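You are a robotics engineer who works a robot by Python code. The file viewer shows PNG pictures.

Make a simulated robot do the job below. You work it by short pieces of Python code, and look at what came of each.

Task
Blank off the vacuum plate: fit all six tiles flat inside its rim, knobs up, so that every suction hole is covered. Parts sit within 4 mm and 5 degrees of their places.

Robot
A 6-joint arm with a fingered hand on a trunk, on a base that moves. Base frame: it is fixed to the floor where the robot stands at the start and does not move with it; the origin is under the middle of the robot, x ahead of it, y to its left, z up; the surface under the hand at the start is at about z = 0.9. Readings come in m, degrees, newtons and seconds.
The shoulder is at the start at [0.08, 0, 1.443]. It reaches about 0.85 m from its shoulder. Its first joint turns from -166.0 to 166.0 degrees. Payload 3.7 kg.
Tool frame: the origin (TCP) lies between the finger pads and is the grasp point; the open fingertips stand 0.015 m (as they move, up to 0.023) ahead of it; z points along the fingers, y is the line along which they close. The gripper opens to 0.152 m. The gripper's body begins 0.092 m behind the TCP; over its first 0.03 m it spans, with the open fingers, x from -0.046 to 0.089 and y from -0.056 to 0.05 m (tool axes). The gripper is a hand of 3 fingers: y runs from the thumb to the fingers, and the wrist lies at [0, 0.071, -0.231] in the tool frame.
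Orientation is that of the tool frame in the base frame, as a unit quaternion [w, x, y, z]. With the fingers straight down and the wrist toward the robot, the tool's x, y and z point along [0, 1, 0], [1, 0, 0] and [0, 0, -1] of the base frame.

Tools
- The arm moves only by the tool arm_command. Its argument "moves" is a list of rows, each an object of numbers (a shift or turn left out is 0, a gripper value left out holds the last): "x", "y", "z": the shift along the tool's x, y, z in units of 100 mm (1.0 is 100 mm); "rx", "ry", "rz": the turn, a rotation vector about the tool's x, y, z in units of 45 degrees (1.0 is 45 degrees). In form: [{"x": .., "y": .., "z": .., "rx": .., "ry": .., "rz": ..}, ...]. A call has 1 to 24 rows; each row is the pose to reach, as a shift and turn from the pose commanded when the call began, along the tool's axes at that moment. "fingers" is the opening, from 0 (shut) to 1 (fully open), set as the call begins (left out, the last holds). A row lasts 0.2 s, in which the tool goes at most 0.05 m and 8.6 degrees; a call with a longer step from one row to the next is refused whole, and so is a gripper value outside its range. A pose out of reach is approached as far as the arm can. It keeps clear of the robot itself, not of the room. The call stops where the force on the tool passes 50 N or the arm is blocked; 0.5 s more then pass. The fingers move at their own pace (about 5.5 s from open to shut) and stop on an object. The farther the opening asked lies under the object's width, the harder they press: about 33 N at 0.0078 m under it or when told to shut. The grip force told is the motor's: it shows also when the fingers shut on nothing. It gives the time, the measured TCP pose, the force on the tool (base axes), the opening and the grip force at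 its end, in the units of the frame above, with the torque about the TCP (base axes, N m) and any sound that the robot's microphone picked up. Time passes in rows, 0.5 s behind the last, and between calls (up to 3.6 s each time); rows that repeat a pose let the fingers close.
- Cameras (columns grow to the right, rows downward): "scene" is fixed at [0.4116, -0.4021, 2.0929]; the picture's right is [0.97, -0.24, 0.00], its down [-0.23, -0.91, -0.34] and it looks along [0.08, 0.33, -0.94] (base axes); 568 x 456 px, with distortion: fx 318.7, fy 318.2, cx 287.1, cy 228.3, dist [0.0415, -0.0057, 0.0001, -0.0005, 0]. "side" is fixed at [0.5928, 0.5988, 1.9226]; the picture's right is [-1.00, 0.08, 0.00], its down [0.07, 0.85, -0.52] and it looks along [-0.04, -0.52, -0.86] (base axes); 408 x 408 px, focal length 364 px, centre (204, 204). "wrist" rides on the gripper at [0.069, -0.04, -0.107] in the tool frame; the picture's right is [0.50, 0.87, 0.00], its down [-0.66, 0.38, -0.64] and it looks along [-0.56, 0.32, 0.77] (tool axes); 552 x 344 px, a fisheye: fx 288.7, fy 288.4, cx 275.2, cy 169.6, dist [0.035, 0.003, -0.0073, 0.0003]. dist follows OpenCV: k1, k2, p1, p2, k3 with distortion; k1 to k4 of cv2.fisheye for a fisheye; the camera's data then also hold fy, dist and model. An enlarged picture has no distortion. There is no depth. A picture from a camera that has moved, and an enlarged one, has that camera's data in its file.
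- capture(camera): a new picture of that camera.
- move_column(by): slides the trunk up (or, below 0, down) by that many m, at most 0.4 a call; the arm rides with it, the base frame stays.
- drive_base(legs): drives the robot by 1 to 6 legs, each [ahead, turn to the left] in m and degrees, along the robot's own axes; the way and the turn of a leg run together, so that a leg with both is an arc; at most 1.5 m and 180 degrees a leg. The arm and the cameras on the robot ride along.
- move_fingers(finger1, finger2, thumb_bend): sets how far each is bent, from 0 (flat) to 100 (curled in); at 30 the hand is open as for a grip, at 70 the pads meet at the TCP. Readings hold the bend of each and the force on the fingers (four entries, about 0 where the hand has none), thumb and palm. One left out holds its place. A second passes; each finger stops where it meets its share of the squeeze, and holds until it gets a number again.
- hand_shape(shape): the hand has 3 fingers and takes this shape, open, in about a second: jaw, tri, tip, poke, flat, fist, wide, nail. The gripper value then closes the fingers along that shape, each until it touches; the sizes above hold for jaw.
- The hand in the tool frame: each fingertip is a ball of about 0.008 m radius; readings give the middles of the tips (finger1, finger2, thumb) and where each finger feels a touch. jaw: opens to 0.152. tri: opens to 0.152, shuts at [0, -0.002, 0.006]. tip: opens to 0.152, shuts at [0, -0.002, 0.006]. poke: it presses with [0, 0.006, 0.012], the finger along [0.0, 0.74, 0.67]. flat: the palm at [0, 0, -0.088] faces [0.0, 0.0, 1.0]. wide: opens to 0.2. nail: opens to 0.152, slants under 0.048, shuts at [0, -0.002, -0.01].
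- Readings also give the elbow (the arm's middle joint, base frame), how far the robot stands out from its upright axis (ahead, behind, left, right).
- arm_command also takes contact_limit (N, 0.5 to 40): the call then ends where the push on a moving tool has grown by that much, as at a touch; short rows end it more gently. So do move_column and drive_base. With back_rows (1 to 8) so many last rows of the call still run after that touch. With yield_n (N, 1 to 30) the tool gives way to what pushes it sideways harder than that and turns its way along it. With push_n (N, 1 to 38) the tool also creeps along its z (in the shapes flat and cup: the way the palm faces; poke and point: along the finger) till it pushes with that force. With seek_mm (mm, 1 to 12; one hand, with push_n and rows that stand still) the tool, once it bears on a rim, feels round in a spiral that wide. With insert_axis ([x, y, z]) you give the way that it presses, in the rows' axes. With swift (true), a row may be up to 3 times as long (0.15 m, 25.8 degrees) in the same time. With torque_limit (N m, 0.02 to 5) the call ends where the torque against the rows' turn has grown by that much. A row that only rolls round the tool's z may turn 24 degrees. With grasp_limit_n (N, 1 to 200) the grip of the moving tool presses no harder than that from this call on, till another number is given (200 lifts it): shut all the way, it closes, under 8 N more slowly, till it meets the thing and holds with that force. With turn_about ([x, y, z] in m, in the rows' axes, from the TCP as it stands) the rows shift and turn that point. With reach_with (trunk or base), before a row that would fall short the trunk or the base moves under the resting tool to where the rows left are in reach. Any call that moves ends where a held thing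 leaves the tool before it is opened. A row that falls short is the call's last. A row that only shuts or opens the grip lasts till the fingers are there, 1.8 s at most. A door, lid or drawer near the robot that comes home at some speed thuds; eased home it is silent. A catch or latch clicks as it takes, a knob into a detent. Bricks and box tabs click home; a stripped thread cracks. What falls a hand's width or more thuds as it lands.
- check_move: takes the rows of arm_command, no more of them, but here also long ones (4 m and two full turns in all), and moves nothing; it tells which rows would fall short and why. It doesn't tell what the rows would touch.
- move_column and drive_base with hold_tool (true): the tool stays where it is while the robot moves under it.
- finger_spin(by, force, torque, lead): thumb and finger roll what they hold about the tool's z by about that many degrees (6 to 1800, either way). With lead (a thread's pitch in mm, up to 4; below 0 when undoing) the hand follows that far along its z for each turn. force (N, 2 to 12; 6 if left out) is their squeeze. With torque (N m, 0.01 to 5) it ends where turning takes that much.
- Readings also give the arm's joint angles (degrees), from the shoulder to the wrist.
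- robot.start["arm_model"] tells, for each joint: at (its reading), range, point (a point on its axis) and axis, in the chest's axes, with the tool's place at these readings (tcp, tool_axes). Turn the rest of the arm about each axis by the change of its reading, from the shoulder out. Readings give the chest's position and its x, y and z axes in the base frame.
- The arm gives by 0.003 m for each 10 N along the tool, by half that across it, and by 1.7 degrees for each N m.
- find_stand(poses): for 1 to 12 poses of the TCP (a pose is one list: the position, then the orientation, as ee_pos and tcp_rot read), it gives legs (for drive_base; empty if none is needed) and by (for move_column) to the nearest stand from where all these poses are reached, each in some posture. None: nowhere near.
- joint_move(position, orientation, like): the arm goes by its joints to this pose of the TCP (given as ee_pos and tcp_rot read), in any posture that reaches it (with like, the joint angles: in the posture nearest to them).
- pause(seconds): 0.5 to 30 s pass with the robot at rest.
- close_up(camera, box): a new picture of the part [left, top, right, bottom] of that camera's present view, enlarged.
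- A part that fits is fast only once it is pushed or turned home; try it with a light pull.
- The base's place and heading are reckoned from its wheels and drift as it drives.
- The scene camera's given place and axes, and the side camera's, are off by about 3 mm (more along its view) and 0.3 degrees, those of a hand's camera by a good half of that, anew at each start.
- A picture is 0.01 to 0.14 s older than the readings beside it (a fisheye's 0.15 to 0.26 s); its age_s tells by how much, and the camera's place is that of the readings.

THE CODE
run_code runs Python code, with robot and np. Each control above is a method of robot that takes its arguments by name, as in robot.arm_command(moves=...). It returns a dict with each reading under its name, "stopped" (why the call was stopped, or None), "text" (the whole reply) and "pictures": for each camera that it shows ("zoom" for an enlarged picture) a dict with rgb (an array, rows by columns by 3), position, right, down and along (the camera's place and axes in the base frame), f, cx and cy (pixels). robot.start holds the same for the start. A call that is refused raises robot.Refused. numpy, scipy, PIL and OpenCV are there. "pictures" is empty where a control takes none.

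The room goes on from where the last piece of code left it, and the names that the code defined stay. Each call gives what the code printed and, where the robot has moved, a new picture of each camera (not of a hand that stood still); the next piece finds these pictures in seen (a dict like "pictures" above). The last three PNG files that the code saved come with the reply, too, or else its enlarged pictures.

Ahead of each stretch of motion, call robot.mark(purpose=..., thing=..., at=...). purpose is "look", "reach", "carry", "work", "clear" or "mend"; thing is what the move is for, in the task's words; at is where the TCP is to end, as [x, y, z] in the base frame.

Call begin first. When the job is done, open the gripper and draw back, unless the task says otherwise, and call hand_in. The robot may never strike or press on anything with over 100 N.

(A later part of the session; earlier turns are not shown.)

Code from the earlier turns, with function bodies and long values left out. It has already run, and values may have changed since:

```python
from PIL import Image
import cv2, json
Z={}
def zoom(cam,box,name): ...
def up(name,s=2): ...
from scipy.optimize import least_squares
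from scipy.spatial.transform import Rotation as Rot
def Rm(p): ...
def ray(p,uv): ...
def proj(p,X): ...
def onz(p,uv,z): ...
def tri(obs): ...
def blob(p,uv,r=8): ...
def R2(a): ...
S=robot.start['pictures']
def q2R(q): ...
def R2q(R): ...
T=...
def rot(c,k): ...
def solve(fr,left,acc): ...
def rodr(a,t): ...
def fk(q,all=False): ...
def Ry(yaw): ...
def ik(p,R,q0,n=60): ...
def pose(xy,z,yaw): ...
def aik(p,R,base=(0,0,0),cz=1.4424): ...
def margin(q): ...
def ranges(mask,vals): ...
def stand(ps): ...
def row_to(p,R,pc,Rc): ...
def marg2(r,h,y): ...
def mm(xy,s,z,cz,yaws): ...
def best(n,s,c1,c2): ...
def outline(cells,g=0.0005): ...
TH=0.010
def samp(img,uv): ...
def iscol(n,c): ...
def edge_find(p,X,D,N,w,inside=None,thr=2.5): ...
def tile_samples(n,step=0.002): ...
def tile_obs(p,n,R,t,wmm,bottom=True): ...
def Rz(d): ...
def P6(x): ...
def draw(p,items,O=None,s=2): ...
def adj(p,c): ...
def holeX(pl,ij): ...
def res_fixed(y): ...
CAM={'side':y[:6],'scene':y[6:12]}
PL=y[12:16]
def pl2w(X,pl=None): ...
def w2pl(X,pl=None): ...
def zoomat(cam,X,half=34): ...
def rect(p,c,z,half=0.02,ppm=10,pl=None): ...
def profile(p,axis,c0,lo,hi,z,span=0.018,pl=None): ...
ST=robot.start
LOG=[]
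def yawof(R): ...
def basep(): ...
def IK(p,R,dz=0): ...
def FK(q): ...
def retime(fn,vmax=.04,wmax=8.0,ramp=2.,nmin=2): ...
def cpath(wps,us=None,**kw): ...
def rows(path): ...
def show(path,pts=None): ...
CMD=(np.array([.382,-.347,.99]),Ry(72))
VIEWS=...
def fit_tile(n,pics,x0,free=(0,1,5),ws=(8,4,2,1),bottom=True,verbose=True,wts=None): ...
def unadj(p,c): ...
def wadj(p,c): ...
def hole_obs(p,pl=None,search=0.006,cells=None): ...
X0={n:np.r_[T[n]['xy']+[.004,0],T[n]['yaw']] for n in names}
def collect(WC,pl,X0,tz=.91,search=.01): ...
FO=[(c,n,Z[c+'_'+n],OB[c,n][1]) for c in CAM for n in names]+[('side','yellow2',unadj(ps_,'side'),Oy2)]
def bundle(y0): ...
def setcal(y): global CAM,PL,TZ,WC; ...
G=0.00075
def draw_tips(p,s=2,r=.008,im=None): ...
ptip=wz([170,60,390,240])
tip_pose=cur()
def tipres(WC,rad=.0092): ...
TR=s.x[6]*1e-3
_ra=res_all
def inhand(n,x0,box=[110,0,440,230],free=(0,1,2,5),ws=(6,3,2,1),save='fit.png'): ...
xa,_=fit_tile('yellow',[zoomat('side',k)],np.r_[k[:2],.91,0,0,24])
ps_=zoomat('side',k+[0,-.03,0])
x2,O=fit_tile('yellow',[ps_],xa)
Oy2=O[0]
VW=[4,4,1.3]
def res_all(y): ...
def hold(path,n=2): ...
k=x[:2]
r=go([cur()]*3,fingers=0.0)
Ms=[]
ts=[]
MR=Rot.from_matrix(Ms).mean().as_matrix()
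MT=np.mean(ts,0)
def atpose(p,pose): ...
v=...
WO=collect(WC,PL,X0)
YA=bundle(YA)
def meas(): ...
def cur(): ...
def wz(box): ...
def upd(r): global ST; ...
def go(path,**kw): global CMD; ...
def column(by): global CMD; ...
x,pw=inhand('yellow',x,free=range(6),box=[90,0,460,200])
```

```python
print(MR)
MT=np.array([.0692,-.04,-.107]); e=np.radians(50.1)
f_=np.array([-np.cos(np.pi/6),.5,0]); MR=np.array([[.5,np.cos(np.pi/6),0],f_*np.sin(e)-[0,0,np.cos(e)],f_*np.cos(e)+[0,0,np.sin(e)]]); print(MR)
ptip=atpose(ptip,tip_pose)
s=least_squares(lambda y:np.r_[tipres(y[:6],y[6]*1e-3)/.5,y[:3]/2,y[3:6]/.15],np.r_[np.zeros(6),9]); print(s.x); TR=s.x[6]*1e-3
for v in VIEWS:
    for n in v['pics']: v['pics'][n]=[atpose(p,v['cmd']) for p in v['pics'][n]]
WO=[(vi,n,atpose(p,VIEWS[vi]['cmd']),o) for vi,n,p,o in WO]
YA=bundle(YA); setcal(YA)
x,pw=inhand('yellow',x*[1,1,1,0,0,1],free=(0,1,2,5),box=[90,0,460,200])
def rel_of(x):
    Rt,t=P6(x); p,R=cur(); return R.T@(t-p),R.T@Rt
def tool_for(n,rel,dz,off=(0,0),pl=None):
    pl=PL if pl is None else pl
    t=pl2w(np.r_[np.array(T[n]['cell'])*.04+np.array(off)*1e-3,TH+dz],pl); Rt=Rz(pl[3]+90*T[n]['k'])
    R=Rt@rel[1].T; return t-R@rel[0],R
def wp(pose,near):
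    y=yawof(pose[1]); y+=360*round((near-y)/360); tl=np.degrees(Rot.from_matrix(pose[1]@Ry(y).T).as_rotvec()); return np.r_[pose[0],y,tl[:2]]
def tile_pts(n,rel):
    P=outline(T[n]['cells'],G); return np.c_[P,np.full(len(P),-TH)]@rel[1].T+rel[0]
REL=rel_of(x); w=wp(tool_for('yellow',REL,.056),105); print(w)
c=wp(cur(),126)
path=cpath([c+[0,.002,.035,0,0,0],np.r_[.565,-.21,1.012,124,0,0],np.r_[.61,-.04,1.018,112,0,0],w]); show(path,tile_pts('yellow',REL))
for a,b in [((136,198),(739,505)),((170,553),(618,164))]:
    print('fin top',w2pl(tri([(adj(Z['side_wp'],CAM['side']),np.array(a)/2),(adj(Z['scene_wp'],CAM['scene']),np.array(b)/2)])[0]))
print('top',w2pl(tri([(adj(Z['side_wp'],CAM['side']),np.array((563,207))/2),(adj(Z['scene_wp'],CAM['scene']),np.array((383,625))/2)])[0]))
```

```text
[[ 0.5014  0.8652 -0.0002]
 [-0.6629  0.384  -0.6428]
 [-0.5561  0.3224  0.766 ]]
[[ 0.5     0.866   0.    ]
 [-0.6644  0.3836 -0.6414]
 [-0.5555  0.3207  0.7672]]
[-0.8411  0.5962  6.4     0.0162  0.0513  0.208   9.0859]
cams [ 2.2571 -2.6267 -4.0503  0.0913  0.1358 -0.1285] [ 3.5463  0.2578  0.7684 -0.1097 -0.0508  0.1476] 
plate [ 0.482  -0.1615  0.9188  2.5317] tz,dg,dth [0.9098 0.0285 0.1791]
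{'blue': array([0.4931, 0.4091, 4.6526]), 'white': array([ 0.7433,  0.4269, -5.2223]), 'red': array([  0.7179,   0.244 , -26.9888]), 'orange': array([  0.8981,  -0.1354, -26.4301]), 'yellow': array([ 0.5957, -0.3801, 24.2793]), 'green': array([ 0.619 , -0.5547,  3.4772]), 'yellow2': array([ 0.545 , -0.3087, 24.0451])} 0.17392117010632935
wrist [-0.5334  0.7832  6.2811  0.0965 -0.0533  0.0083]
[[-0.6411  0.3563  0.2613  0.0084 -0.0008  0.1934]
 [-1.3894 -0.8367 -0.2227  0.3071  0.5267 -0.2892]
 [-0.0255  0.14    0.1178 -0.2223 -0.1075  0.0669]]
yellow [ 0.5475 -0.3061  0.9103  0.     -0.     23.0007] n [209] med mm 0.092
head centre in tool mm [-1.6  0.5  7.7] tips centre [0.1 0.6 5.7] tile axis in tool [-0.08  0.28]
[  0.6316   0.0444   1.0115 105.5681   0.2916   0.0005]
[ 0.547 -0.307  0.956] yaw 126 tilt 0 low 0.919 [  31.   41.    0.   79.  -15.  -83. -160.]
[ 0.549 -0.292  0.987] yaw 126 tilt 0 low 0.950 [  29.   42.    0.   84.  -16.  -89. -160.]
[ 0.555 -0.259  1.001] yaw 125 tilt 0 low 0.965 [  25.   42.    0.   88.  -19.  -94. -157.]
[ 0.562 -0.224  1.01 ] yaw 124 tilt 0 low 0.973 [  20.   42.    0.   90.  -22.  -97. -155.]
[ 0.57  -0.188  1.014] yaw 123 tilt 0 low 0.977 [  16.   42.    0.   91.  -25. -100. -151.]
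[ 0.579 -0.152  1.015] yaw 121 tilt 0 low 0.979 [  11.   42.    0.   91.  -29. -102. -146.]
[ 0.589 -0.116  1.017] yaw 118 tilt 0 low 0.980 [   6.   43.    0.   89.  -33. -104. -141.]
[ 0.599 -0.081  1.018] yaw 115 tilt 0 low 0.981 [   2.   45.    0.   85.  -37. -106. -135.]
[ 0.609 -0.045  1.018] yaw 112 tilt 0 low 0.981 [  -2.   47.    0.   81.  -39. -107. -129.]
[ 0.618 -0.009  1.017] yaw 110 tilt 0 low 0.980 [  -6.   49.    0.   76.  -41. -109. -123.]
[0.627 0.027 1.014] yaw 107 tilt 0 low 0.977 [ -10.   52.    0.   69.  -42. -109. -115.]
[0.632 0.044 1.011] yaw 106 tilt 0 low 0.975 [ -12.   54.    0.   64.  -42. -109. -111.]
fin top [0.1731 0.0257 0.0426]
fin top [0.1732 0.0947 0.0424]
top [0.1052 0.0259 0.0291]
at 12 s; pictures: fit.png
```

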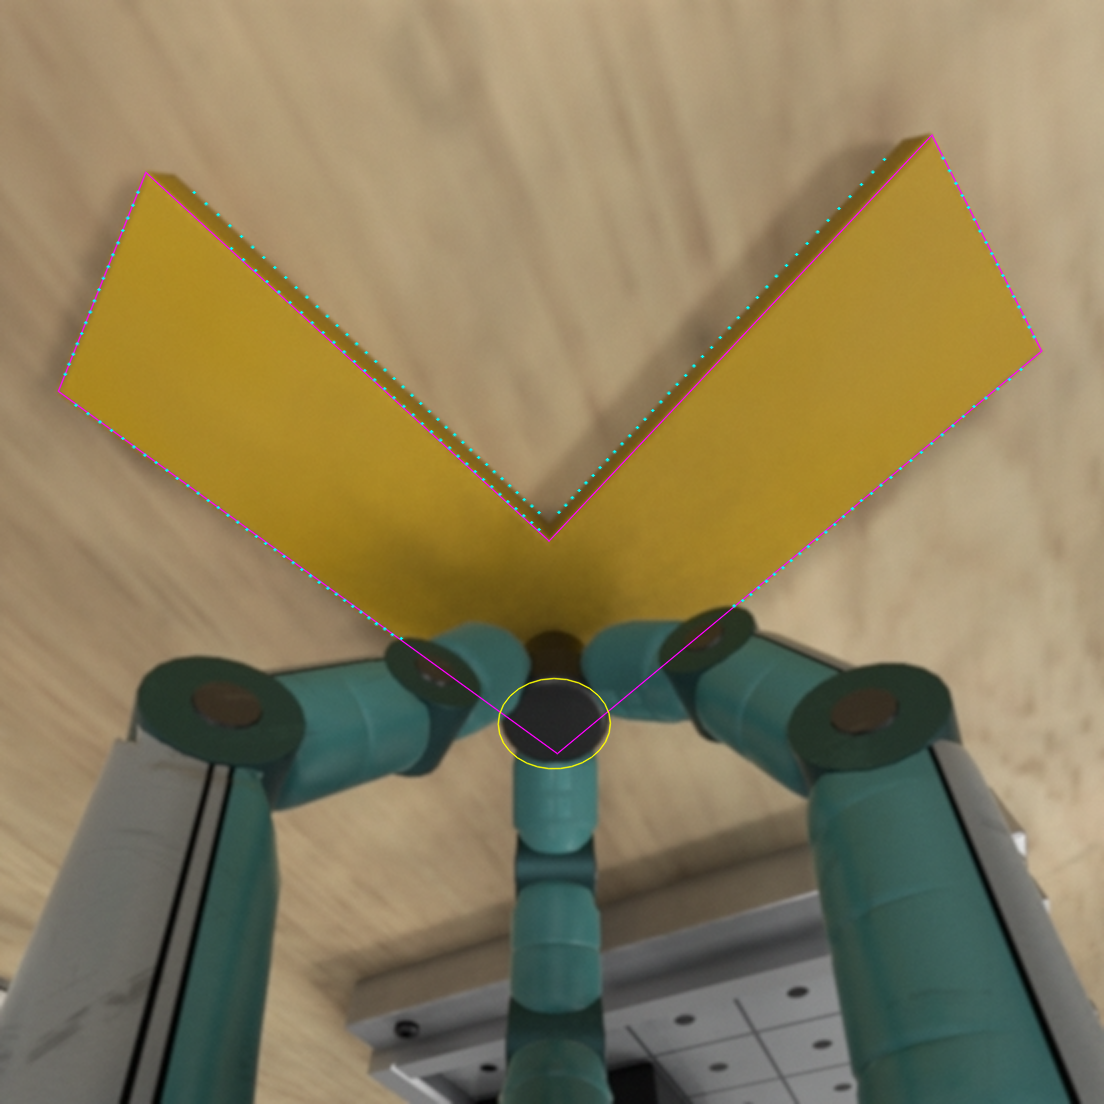

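```python
w=wp(tool_for('yellow',REL,.046,off=(0,5)),105)
robot.mark(purpose='carry',thing='yellow tile',at=[float(a) for a in tool_for('yellow',REL,0)[0]])
path=cpath([c+[0,.002,.035,0,0,0],np.r_[.56,-.21,1.012,124,0,0],np.r_[.598,-.02,1.018,112,0,0],w],ramp=3)
r=go(hold(path,2))
def x_of(rel):
    p,R=cur(); Rt=R@rel[1]; y=np.degrees(np.arctan2(Rt[1,0]-Rt[0,1],Rt[0,0]+Rt[1,1])); tl=np.degrees(Rot.from_matrix(Rt@Rz(y).T).as_rotvec()); return np.r_[p+R@rel[0],tl[:2],y]
print(x_of(REL))
x,pw=inhand('yellow',x_of(REL),free=range(6),box=[90,0,460,200])
pa=zoomat('side',x[:3]+[-.04,-.03,-.02]); pb=zoomat('scene',x[:3]+[-.04,-.03,-.02],26)
xf,O=fit_tile('yellow',[pa,pb],x,free=range(6))
Image.fromarray(np.hstack([draw(pa,[('yellow',xf)],O[0],2),cv2.resize(draw(pb,[('yellow',xf)],O[1],2),(1023,816))])).save('fixed.png')
```

```text
t 14.9 stopped None p [0.631  0.0508 1.0004] yaw 105.87 F [0.59, -0.03, -1.55] M [0.02, 0.01, 0.0] open 0.0159 grip 32.8 q [-12.4, 53.6, 0.0, 62.5, -42.1, -107.9, -109.9] chest [0.0007, -0.0005, 1.3215]
   meas-cmd mm [-0.4  1.4 -1.1] [-0.1   0.26  0.3 ]
   > touch: [[0.0094, 0.0056, 0.0064], [-0.01, 0.0051, 0.006], [0.0, -0.01, 0.005]]
[ 0.6328  0.0504  0.9748 -0.     -0.      2.5317]
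yellow [ 0.6328  0.0504  0.9753  0.1709 -0.6624  2.3712] n [176] med mm 0.092
head centre in tool mm [-1.4  0.5  7.2] tips centre [0.1 0.6 5.7] tile axis in tool [0.61 0.29]
yellow [ 0.6331  0.0497  0.9743 -0.4429  0.2028  2.4858] n [153, 218] med mm 0.107
at 15 s; pictures: scene, wrist, side, fit.png, fixed.png
```

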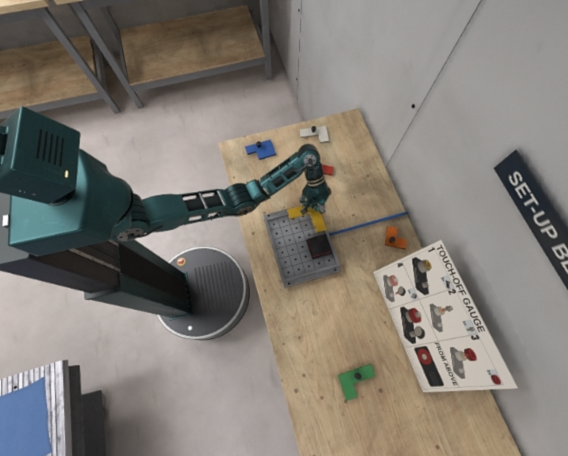

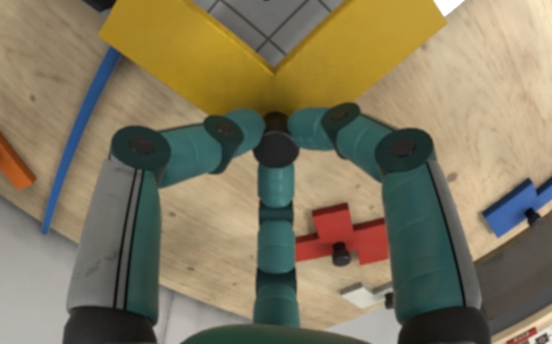

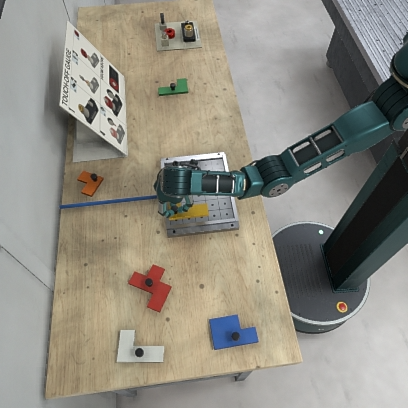

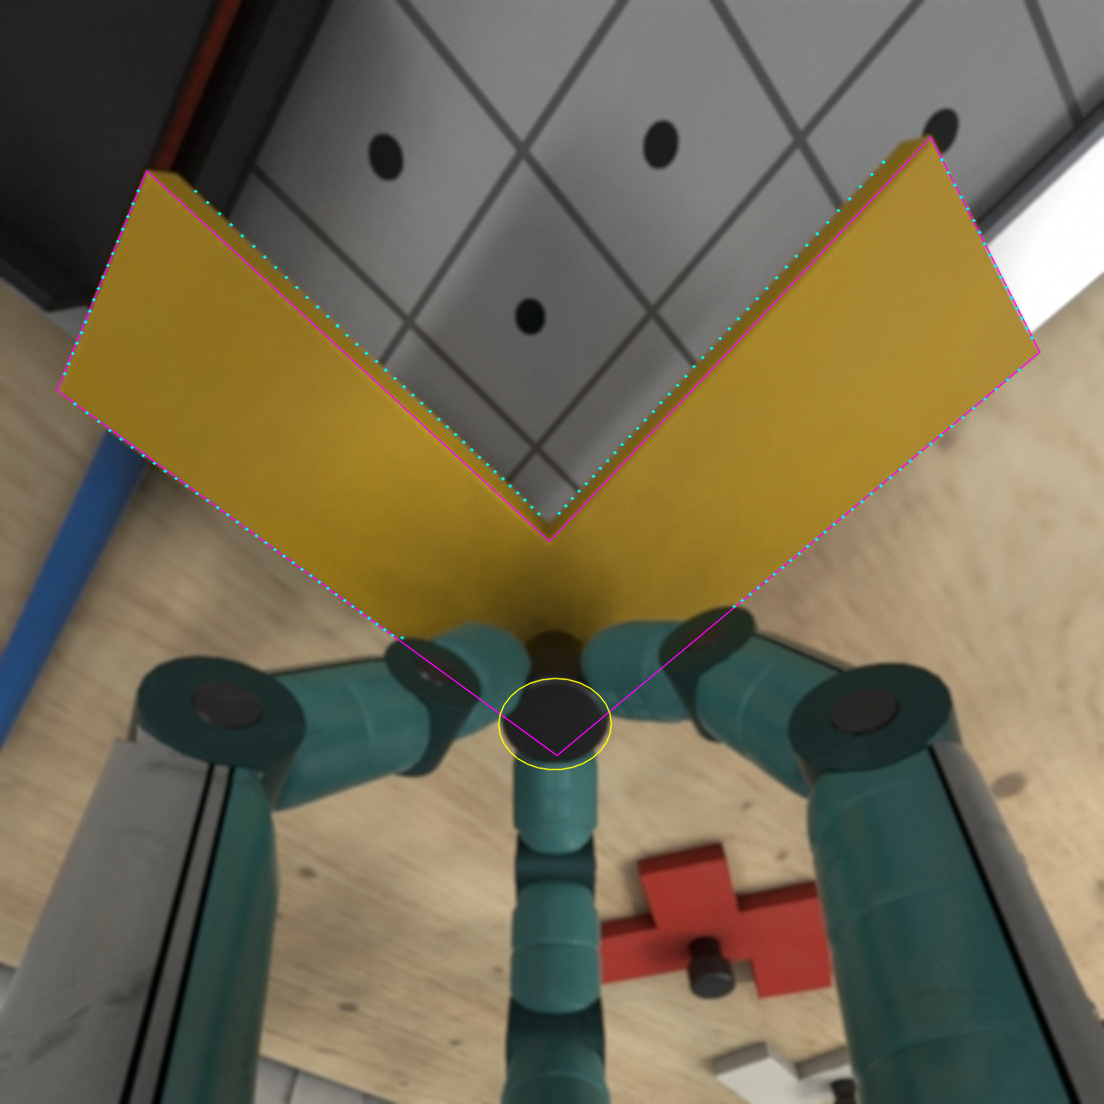

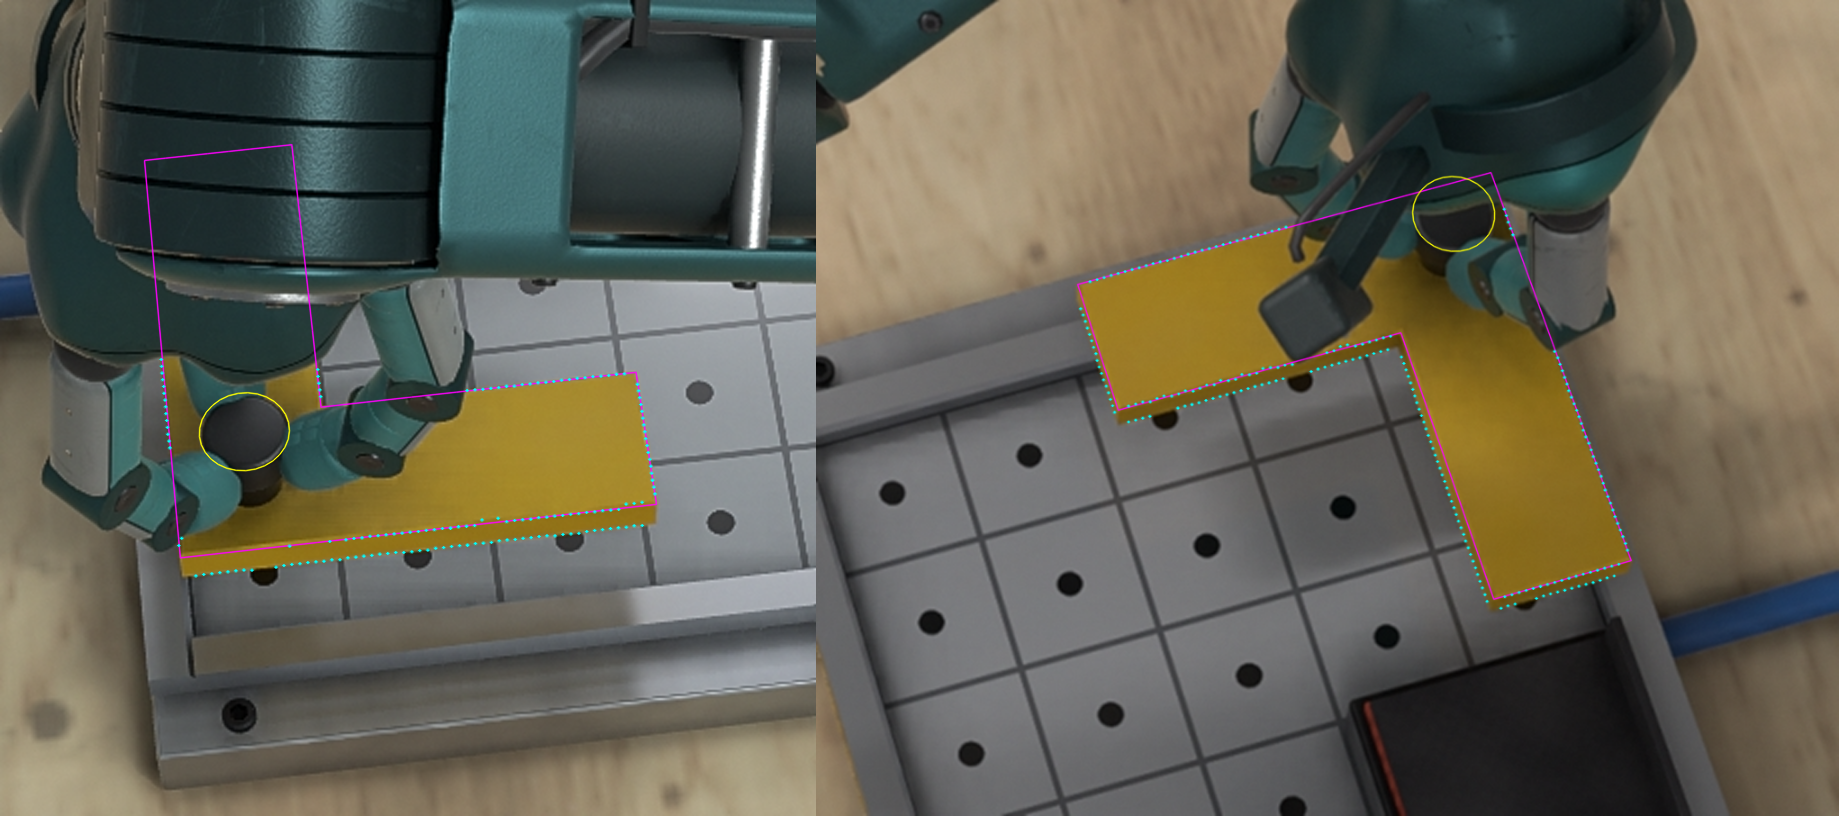

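```python
def err(n,x,pl=None):
    pl=PL if pl is None else pl
    R,t=P6(x); P=outline(T[n]['cells'],G); B=w2pl(np.c_[P,np.full(len(P),-TH)]@R.T+t,pl)
    N=np.c_[P,0*P[:,0]]@Rz(90*T[n]['k']).T+np.r_[np.array(T[n]['cell'])*.04,0]; E=(B-N)*1e3
    print('  ',n,'bottom off mm',E.mean(0).round(2),'range',E.min(0).round(2),E.max(0).round(2),'yaw err %.2f'%((x[5]-pl[3]-90*T[n]['k']+180)%360-180),'tilt',x[3:5].round(2))
def stereo(n,x0,ws=(4,2,1),free=range(6),bottom=True,save='fixed.png'):
    R,t=P6(x0); P=outline(T[n]['cells']); c=t+R@np.r_[(P.min(0)+P.max(0))/2,-.005]
    pa=zoomat('side',c); pb=zoomat('scene',c,28)
    xf,O=fit_tile(n,[pa,pb],x0,free=free,ws=ws,bottom=bottom); err(n,xf)
    if save: Image.fromarray(np.hstack([draw(pa,[(n,xf)],O[0],2),cv2.resize(draw(pb,[(n,xf)],O[1],2),(1023,816))])).save(save)
    return xf
err('yellow',xf)
REL=rel_of(xf)
r=go(hold(cpath([wp(tool_for('yellow',REL,.013,off=(0,1.0)),105)],vmax=.012),1))
xf=stereo('yellow',x_of(REL))
```

```text
yellow bottom off mm [ 0.19  4.25 45.84] range [ 0.13  4.21 45.24] [ 0.23  4.31 46.28] yaw err -0.05 tilt [-0.44  0.2 ]
t 16.1 stopped None p [0.6295 0.0455 0.9674] yaw 105.87 F [-0.4, 0.1, -1.4] M [0.04, 0.0, 0.02] open 0.0159 grip 33.3 q [-11.8, 50.6, 0.0, 61.6, -40.8, -104.2, -107.2] chest [0.001, 0.0001, 1.3216]
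   meas-cmd mm [-1.7 -0.4 -1.6] [-0.02  0.07  0.26]
   > touch: [[0.0088, 0.0053, 0.0063], [-0.0092, 0.0054, 0.0068], [0.0002, -0.0099, 0.0062]]
yellow [ 0.6326  0.0456  0.9418 -0.1943 -0.5185  2.5729] n [169, 193] med mm 0.092
   yellow bottom off mm [-0.32  0.17 12.78] range [-0.36  0.12 12.  ] [-0.28  0.21 13.5 ] yaw err 0.04 tilt [-0.19 -0.52]
at 16 s; pictures: scene, wrist, side, fixed.png
```

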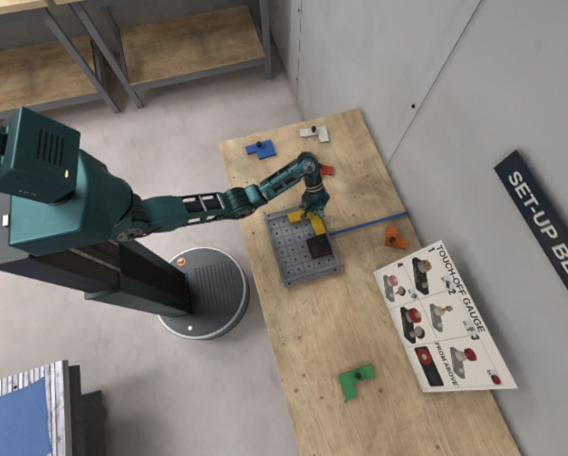

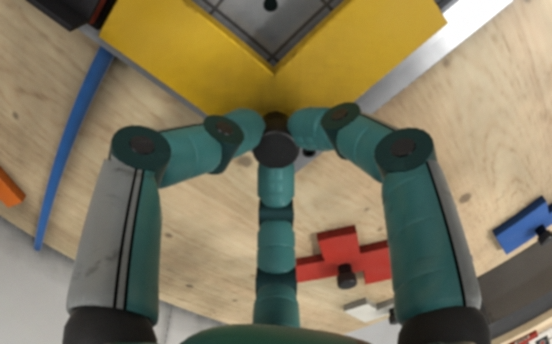

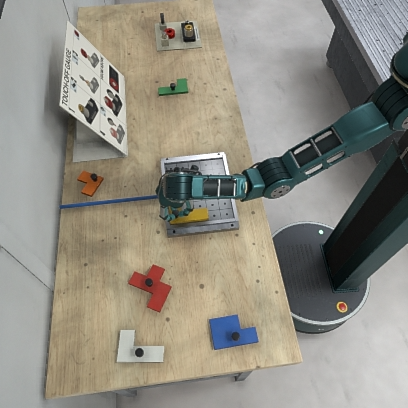

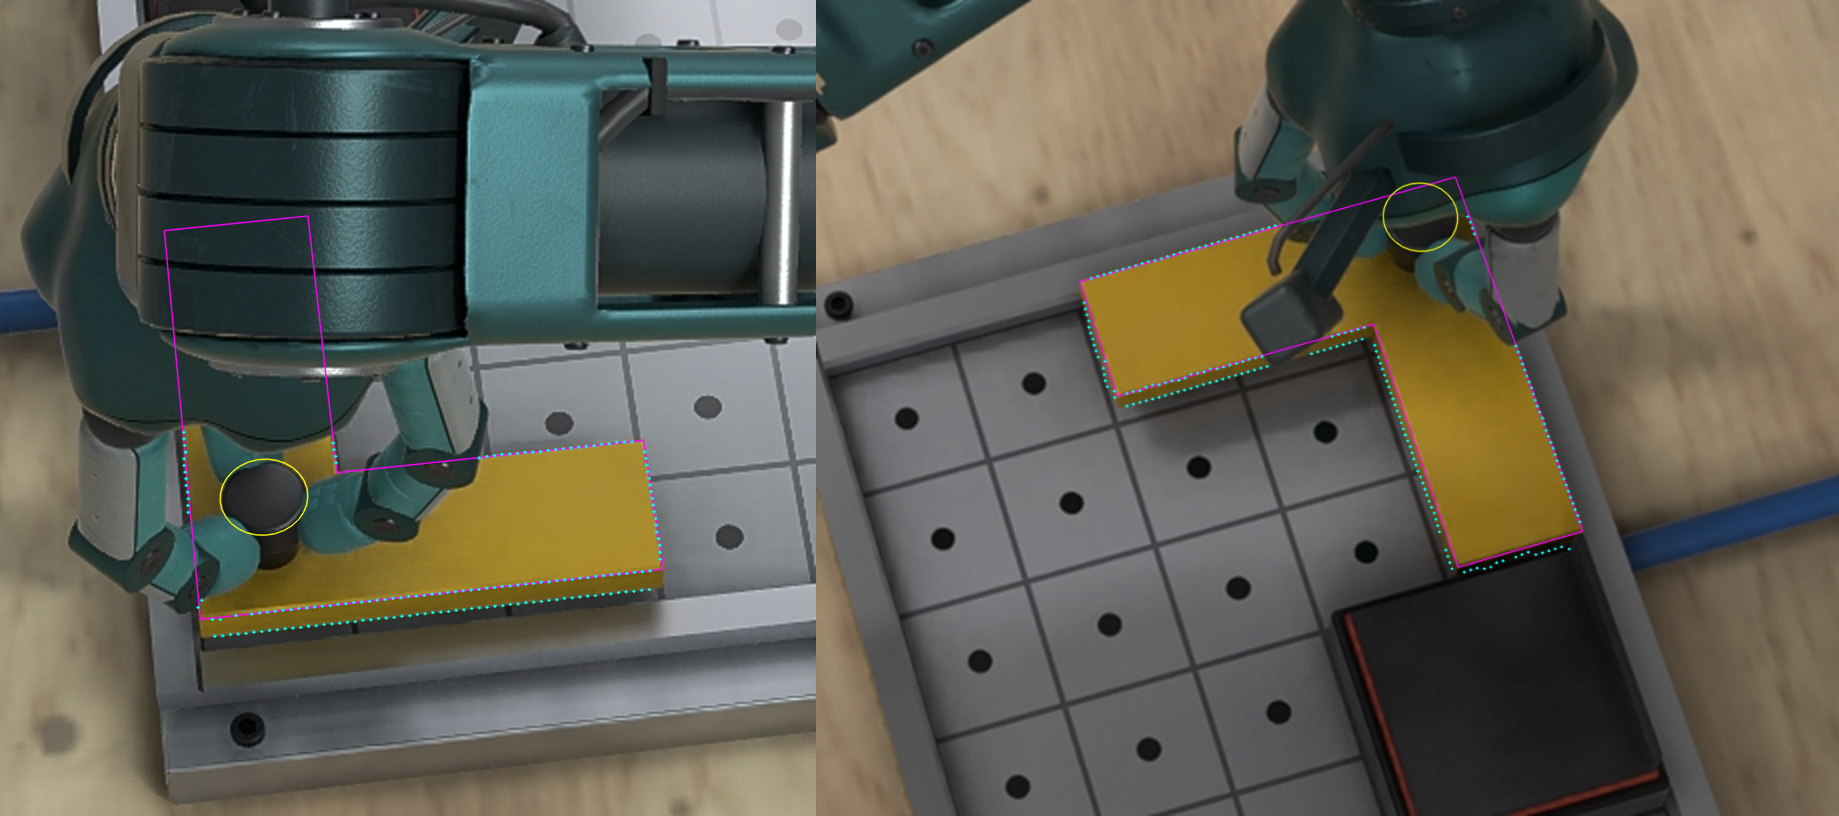

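```python
def flat(x): x=np.array(x); x[3:5]=0; return x
def mean_flat(n,x):
    R,t=P6(x); P=outline(T[n]['cells'],G); c=np.r_[P.mean(0),-TH]; y=flat(x); y[:3]=t+R@c-Rz(x[5])@c; return y
REL=rel_of(mean_flat('yellow',xf))
path=cpath([wp(tool_for('yellow',REL,.009,off=(.2,.3)),105),wp(tool_for('yellow',REL,-.0008,off=(.4,.4)),105)],vmax=.004,ramp=1)
r=go(hold(path,1),contact_limit=8)
xf=stereo('yellow',x_of(REL),ws=(2,1),bottom=False)
```

```text
t 17.3 stopped None p [0.6312 0.0458 0.955 ] yaw 105.87 F [-0.9, 1.0, 2.0] M [0.03, 0.02, 0.02] open 0.016 grip 32.4 q [-11.8, 50.3, 0.0, 59.4, -40.5, -102.3, -105.5] chest [-0.001, 0.0004, 1.323]
   meas-cmd mm [-0.7 -0.3 -0.4] [-0.14  0.05  0.3 ]
   > touch: [[0.0093, 0.006, 0.0063], [-0.0087, 0.0043, 0.006], [0.0002, -0.0101, 0.0066]]
yellow [ 0.6336  0.0459  0.9295 -0.559   0.3026  2.4384] n [113, 87] med mm 0.066
   yellow bottom off mm [0.49 0.48 1.18] range [0.38 0.4  0.38] [0.57 0.59 1.73] yaw err -0.09 tilt [-0.56  0.3 ]
at 17 s; pictures: scene, wrist, side, fixed.png
```

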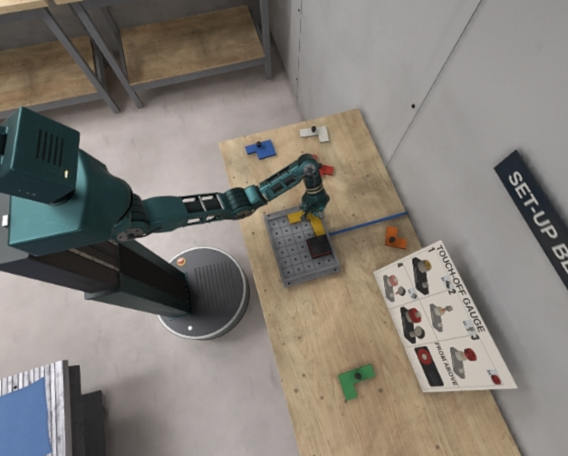

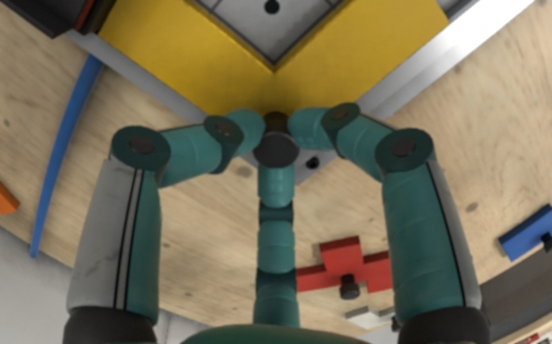

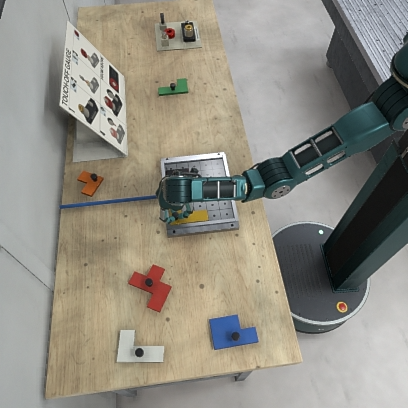

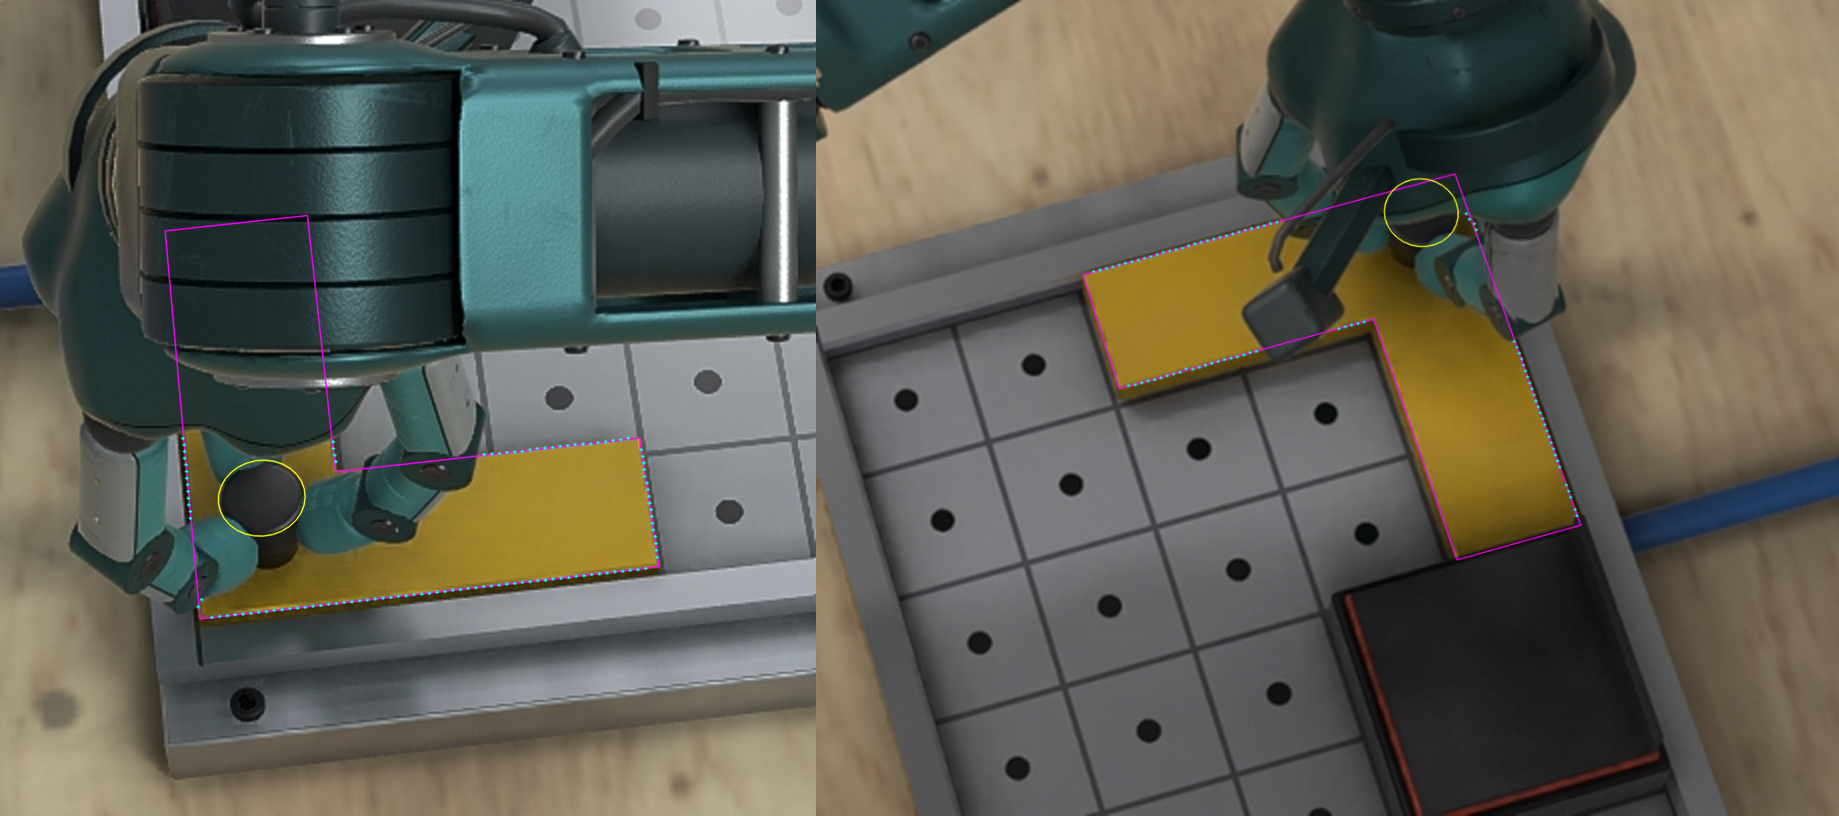

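```python
# finger shape from the last still pictures, for clearance at the workpiece later
R_,t_=P6(x_of(REL)); P_=outline(T['yellow']['cells']); c_=t_+R_@np.r_[(P_.min(0)+P_.max(0))/2,-.005]
pa=zoomat('side',c_); pb=zoomat('scene',c_,28)
a_=np.radians(yawof(CMD[1])+60); er=np.array([np.cos(a_),np.sin(a_),0]); et=np.array([-er[1],er[0],0]); o_=xf[:3]
s=least_squares(lambda y:np.r_[proj(pa,o_+1e-3*(y[0]*er+[0,0,y[1]]-y[2]*et))[0]-np.array([378,521])/2,proj(pb,o_+1e-3*(y[0]*er+[0,0,y[1]]+y[2]*et))[0]-np.array([452,186])/1.801],[30,30,9]); print('distal knuckle r,z over tile,half width',s.x,s.fun)
s2=least_squares(lambda y:proj(pa,o_+1e-3*(y[0]*er+[0,0,y[1]]-s.x[2]*et))[0]-np.array([432,462])/2,[30,30]); print('middle knuckle',s2.x)
VIEWS.append(dict(pose=meas(),cmd=CMD,pics={'plate':[wz([200,0,350,70])]}))
xw,pw=inhand('yellow',x_of(REL),free=(0,1,2,5),box=[90,0,460,200])
robot.mark(purpose='clear',thing='yellow tile',at=[.62,.03,1.02])
go([cur()],fingers=0.27)
c=wp(cur(),105)
path=cpath([c+[0,0,.028,0,0,0],np.r_[.628,.035,1.015,105,0,0]],vmax=.025); show(path)
go(path)
xf=stereo('yellow',xf,ws=(2,1),bottom=False); T['yellow']['placed']=xf
stereo('yellow',xf,ws=(2,1),bottom=True)
for z in [.25,.3,.35]:
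    print(z,np.linalg.norm(onz(adj(Z['side_base'],CAM['side']),np.array([(290,161),(622,465),(360,694),(215,645)])/2,z)[:,:2],axis=1),np.linalg.norm(onz(Z['w_shelf_l'],np.array([(110,324),(430,197),(628,3)])/2,z)[:,:2],axis=1))
```

```text
distal knuckle r,z over tile,half width [39.1499 42.9851  5.7299] [14.5383 -8.3242 13.7866 11.285 ]
middle knuckle [46.1974 66.1237]
yellow [ 0.6331  0.0466  0.9293 -0.     -0.      2.1674] n [194] med mm 0.187
head centre in tool mm [-1.2  0.1  7.1] tips centre [0.1 0.6 5.7] tile axis in tool [-0.39  0.65]
t 18.7 stopped None p [0.6322 0.0457 0.954 ] yaw 105.87 F [-0.12, -0.18, 1.28] M [0.01, -0.04, 0.0] open 0.0421 grip 0.1 q [-11.9, 50.2, 0.0, 59.3, -40.4, -102.3, -105.4] chest [-0.0007, 0.0003, 1.3229]
   meas-cmd mm [ 0.3 -0.4 -1.4] [-0.14  0.05  0.3 ]
[0.632 0.046 0.966] yaw 106 tilt 1 low 0.960 [ -12.   51.    0.   60.  -41. -104. -106.]
[0.632 0.046 0.986] yaw 106 tilt 1 low 0.980 [ -12.   52.    0.   62.  -41. -106. -108.]
[0.63  0.04  1.006] yaw 105 tilt 0 low 1.000 [ -11.   53.    0.   65.  -42. -108. -111.]
[0.628 0.035 1.015] yaw 105 tilt 0 low 1.009 [ -11.   53.    0.   66.  -43. -110. -113.]
t 19.9 stopped None p [0.6291 0.0349 1.0145] yaw 104.82 F [0.8, 0.4, 0.3] M [0.0, 0.01, 0.04] open 0.0421 grip 0.1 q [-11.0, 53.5, 0.0, 65.8, -43.0, -109.9, -112.6] chest [-0.0007, 0.0002, 1.3229]
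   meas-cmd mm [ 1.1 -0.1 -0.5] [-0.04  0.34 -0.18]
yellow [ 0.6336  0.0458  0.9293 -0.5592  0.3284  2.4179] n [149, 113] med mm 0.08
   yellow bottom off mm [0.42 0.39 1.06] range [0.29 0.28 0.24] [0.52 0.52 1.6 ] yaw err -0.11 tilt [-0.56  0.33]
yellow [ 0.6336  0.0457  0.929  -0.7329  0.4633  2.3427] n [178, 207] med mm 0.098
   yellow bottom off mm [0.36 0.23 0.94] range [ 0.14  0.05 -0.16] [0.53 0.45 1.64] yaw err -0.19 tilt [-0.73  0.46]
0.25 [0.2605 0.2606 0.2644 0.2632] [0.2624 0.2633 0.2622]
0.3 [0.2344 0.2423 0.2774 0.2804] [0.2611 0.2429 0.2314]
0.35 [0.2098 0.2263 0.2911 0.2975] [0.2622 0.2261 0.2034]
at 20 s; pictures: scene, wrist, side, fit.png, fixed.png
```

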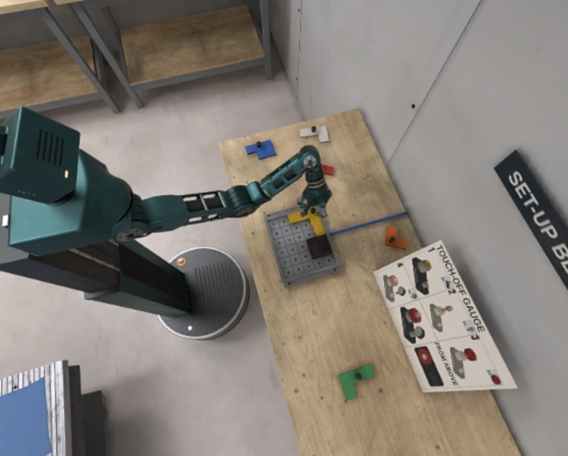

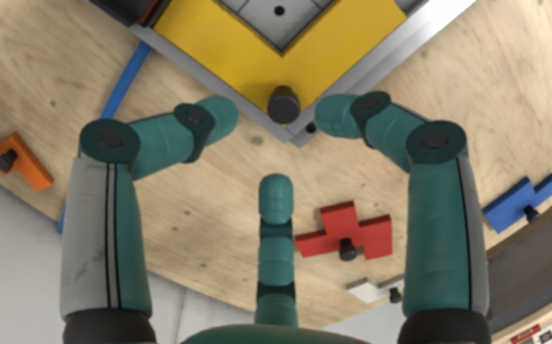

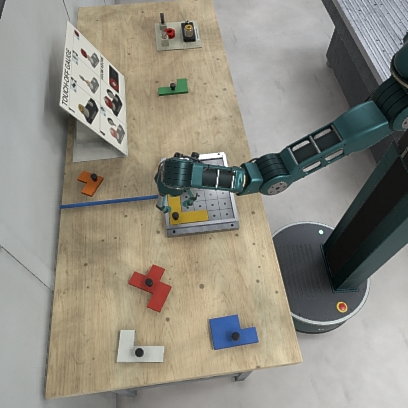

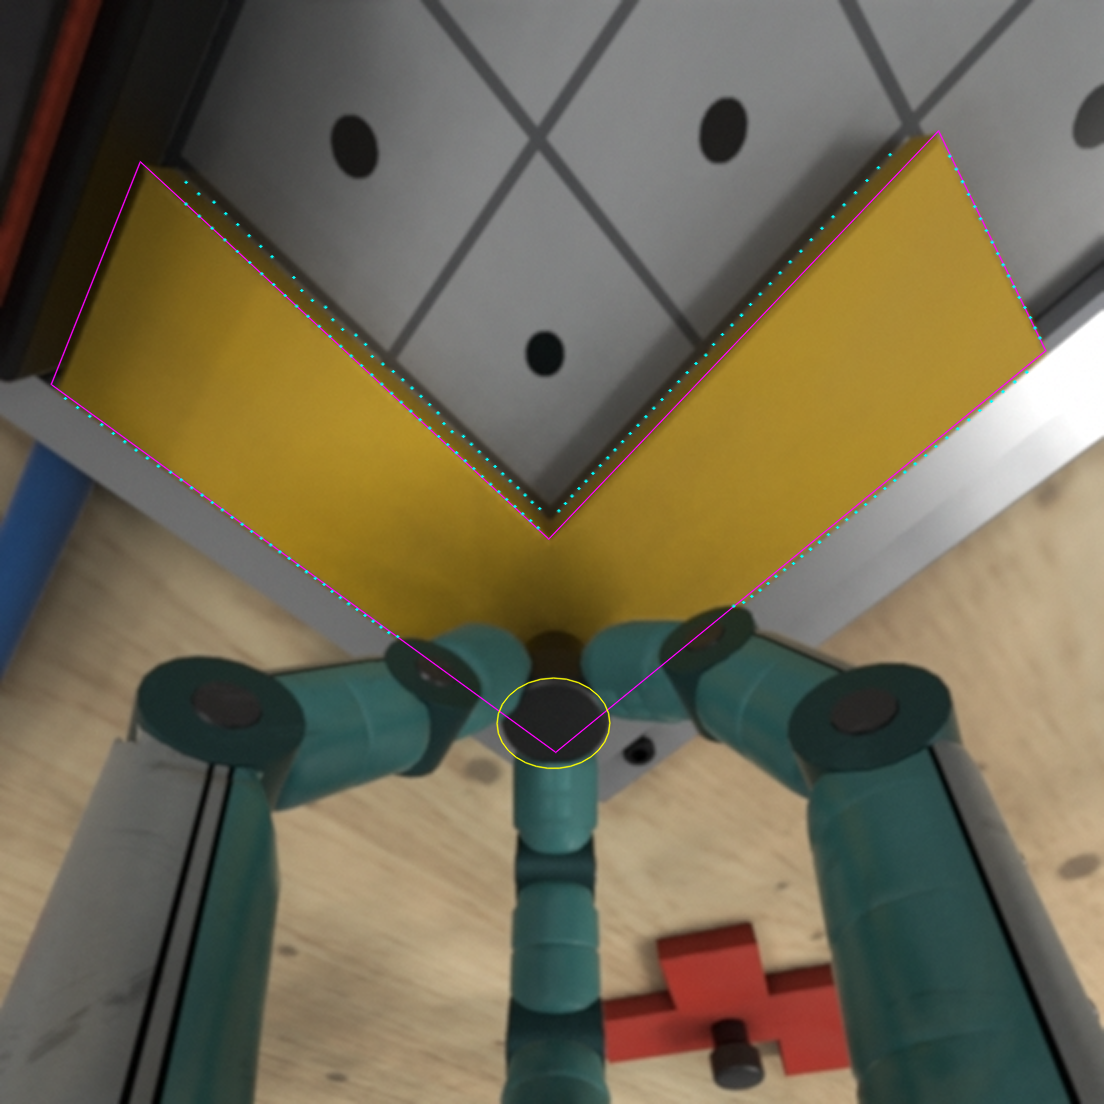

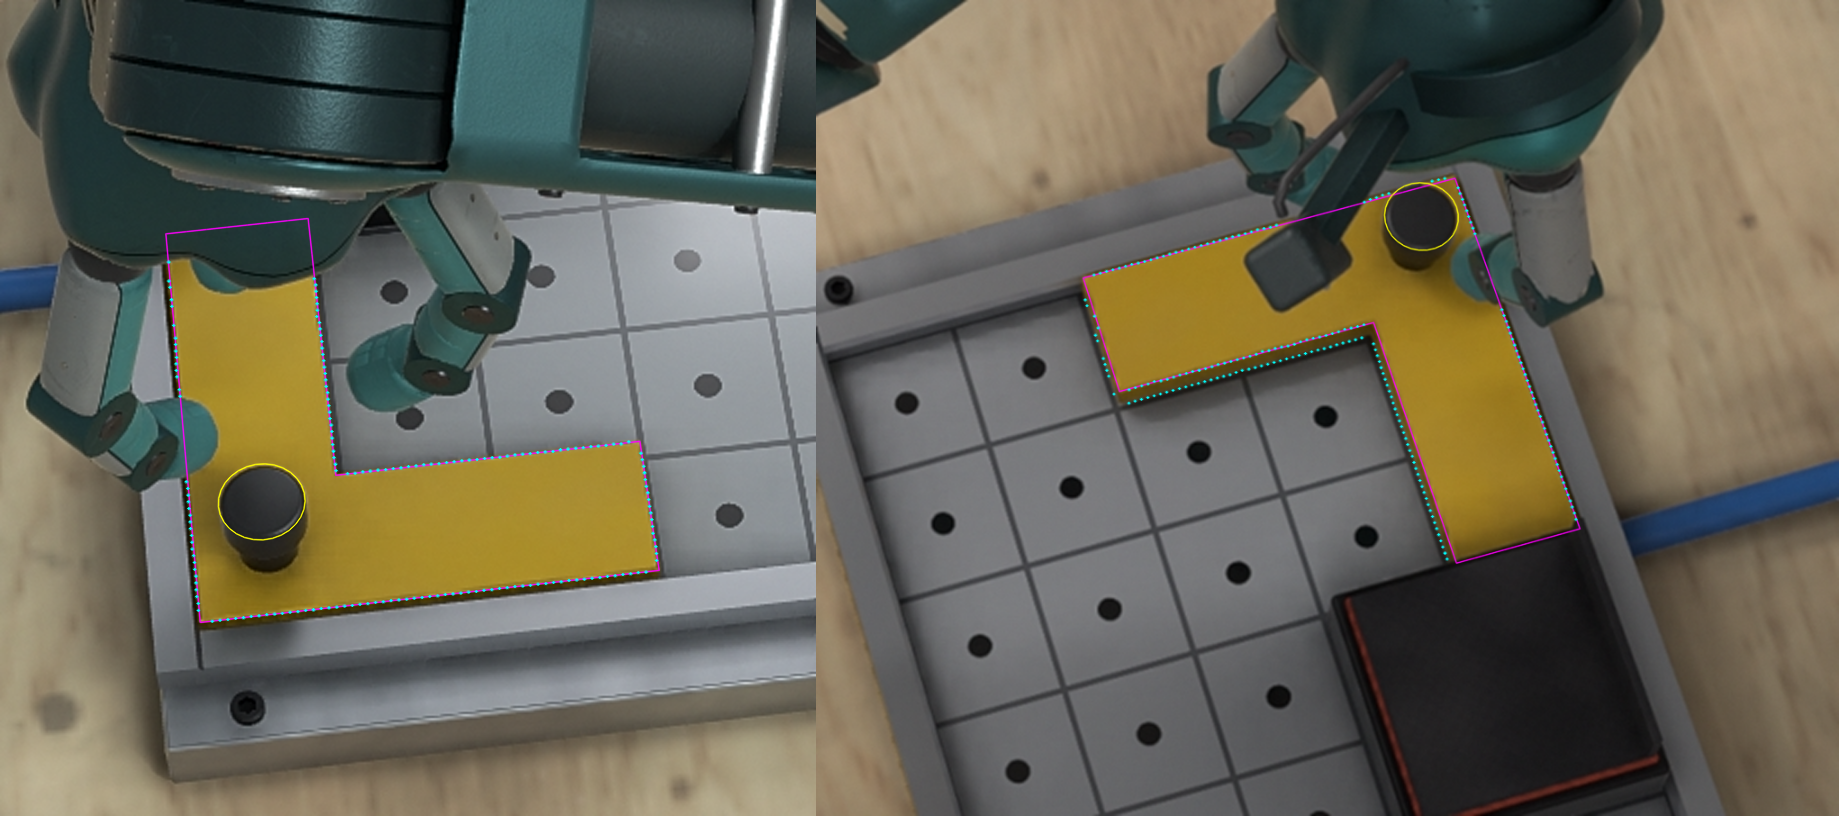

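```python
def drive(legs,**kw):
    global CMD
    b0=np.array(ST['robot x, y, heading'],float)
    r=robot.drive_base(legs=legs,**kw); b1=np.array(r['robot x, y, heading'],float)
    if not kw.get('hold_tool'):
        D=Rz(b1[2]-b0[2]); CMD=(D@(CMD[0]-[b0[0],b0[1],0])+[b1[0],b1[1],0],D@CMD[1])
    upd(r); print('   base',b1,'stands out',r['stands out']); return r
print('tray',onz(S['side'],[(155,51),(202,47)],.9),'machine',onz(S['scene'],[(68,360)],.9))
robot.mark(purpose='reach',thing='green tile',at=[0.619,-0.555,0.937])
r=drive([[0,-48.4],[0.181,0]])
xf=stereo('yellow',flat(xf),ws=(2,1),bottom=False); T['yellow']['placed']=xf
stereo('yellow',flat(xf),ws=(2,1),bottom=False,free=(0,1,2,5))
```

```text
tray [[ 0.6927 -0.8231  0.9   ]
 [ 0.484  -0.834   0.9   ]] machine [[-0.3189 -0.2619  0.9   ]]
t 24.1 stopped None p [ 0.5591 -0.5873  1.0135] yaw 56.17 F [0.4, -0.4, -0.4] M [0.0, -0.03, 0.02] open 0.0421 grip 0.1 q [-11.0, 53.5, 0.0, 65.8, -43.0, -109.8, -112.6] chest [0.1206, -0.1384, 1.3227]
   meas-cmd mm [ 0.3 -2.8 -1.5] [ 0.24  0.41 -0.33]
   base [  0.1163  -0.1381 -48.4   ] stands out [0.686, 0.268, 0.304, 0.304]
yellow [ 0.6335  0.0459  0.9295 -0.34    0.1465  2.4743] n [194, 141] med mm 0.075
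   yellow bottom off mm [0.4  0.5  1.01] range [0.33 0.45 0.55] [0.45 0.57 1.35] yaw err -0.06 tilt [-0.34  0.15]
yellow [0.6334 0.046  0.9296 0.     0.     2.5058] n [195, 139] med mm 0.082
   yellow bottom off mm [0.43 0.58 0.81] range [0.4  0.56 0.81] [0.46 0.61 0.81] yaw err -0.03 tilt [0. 0.]
at 24 s; pictures: scene, wrist, side, fixed.png
```

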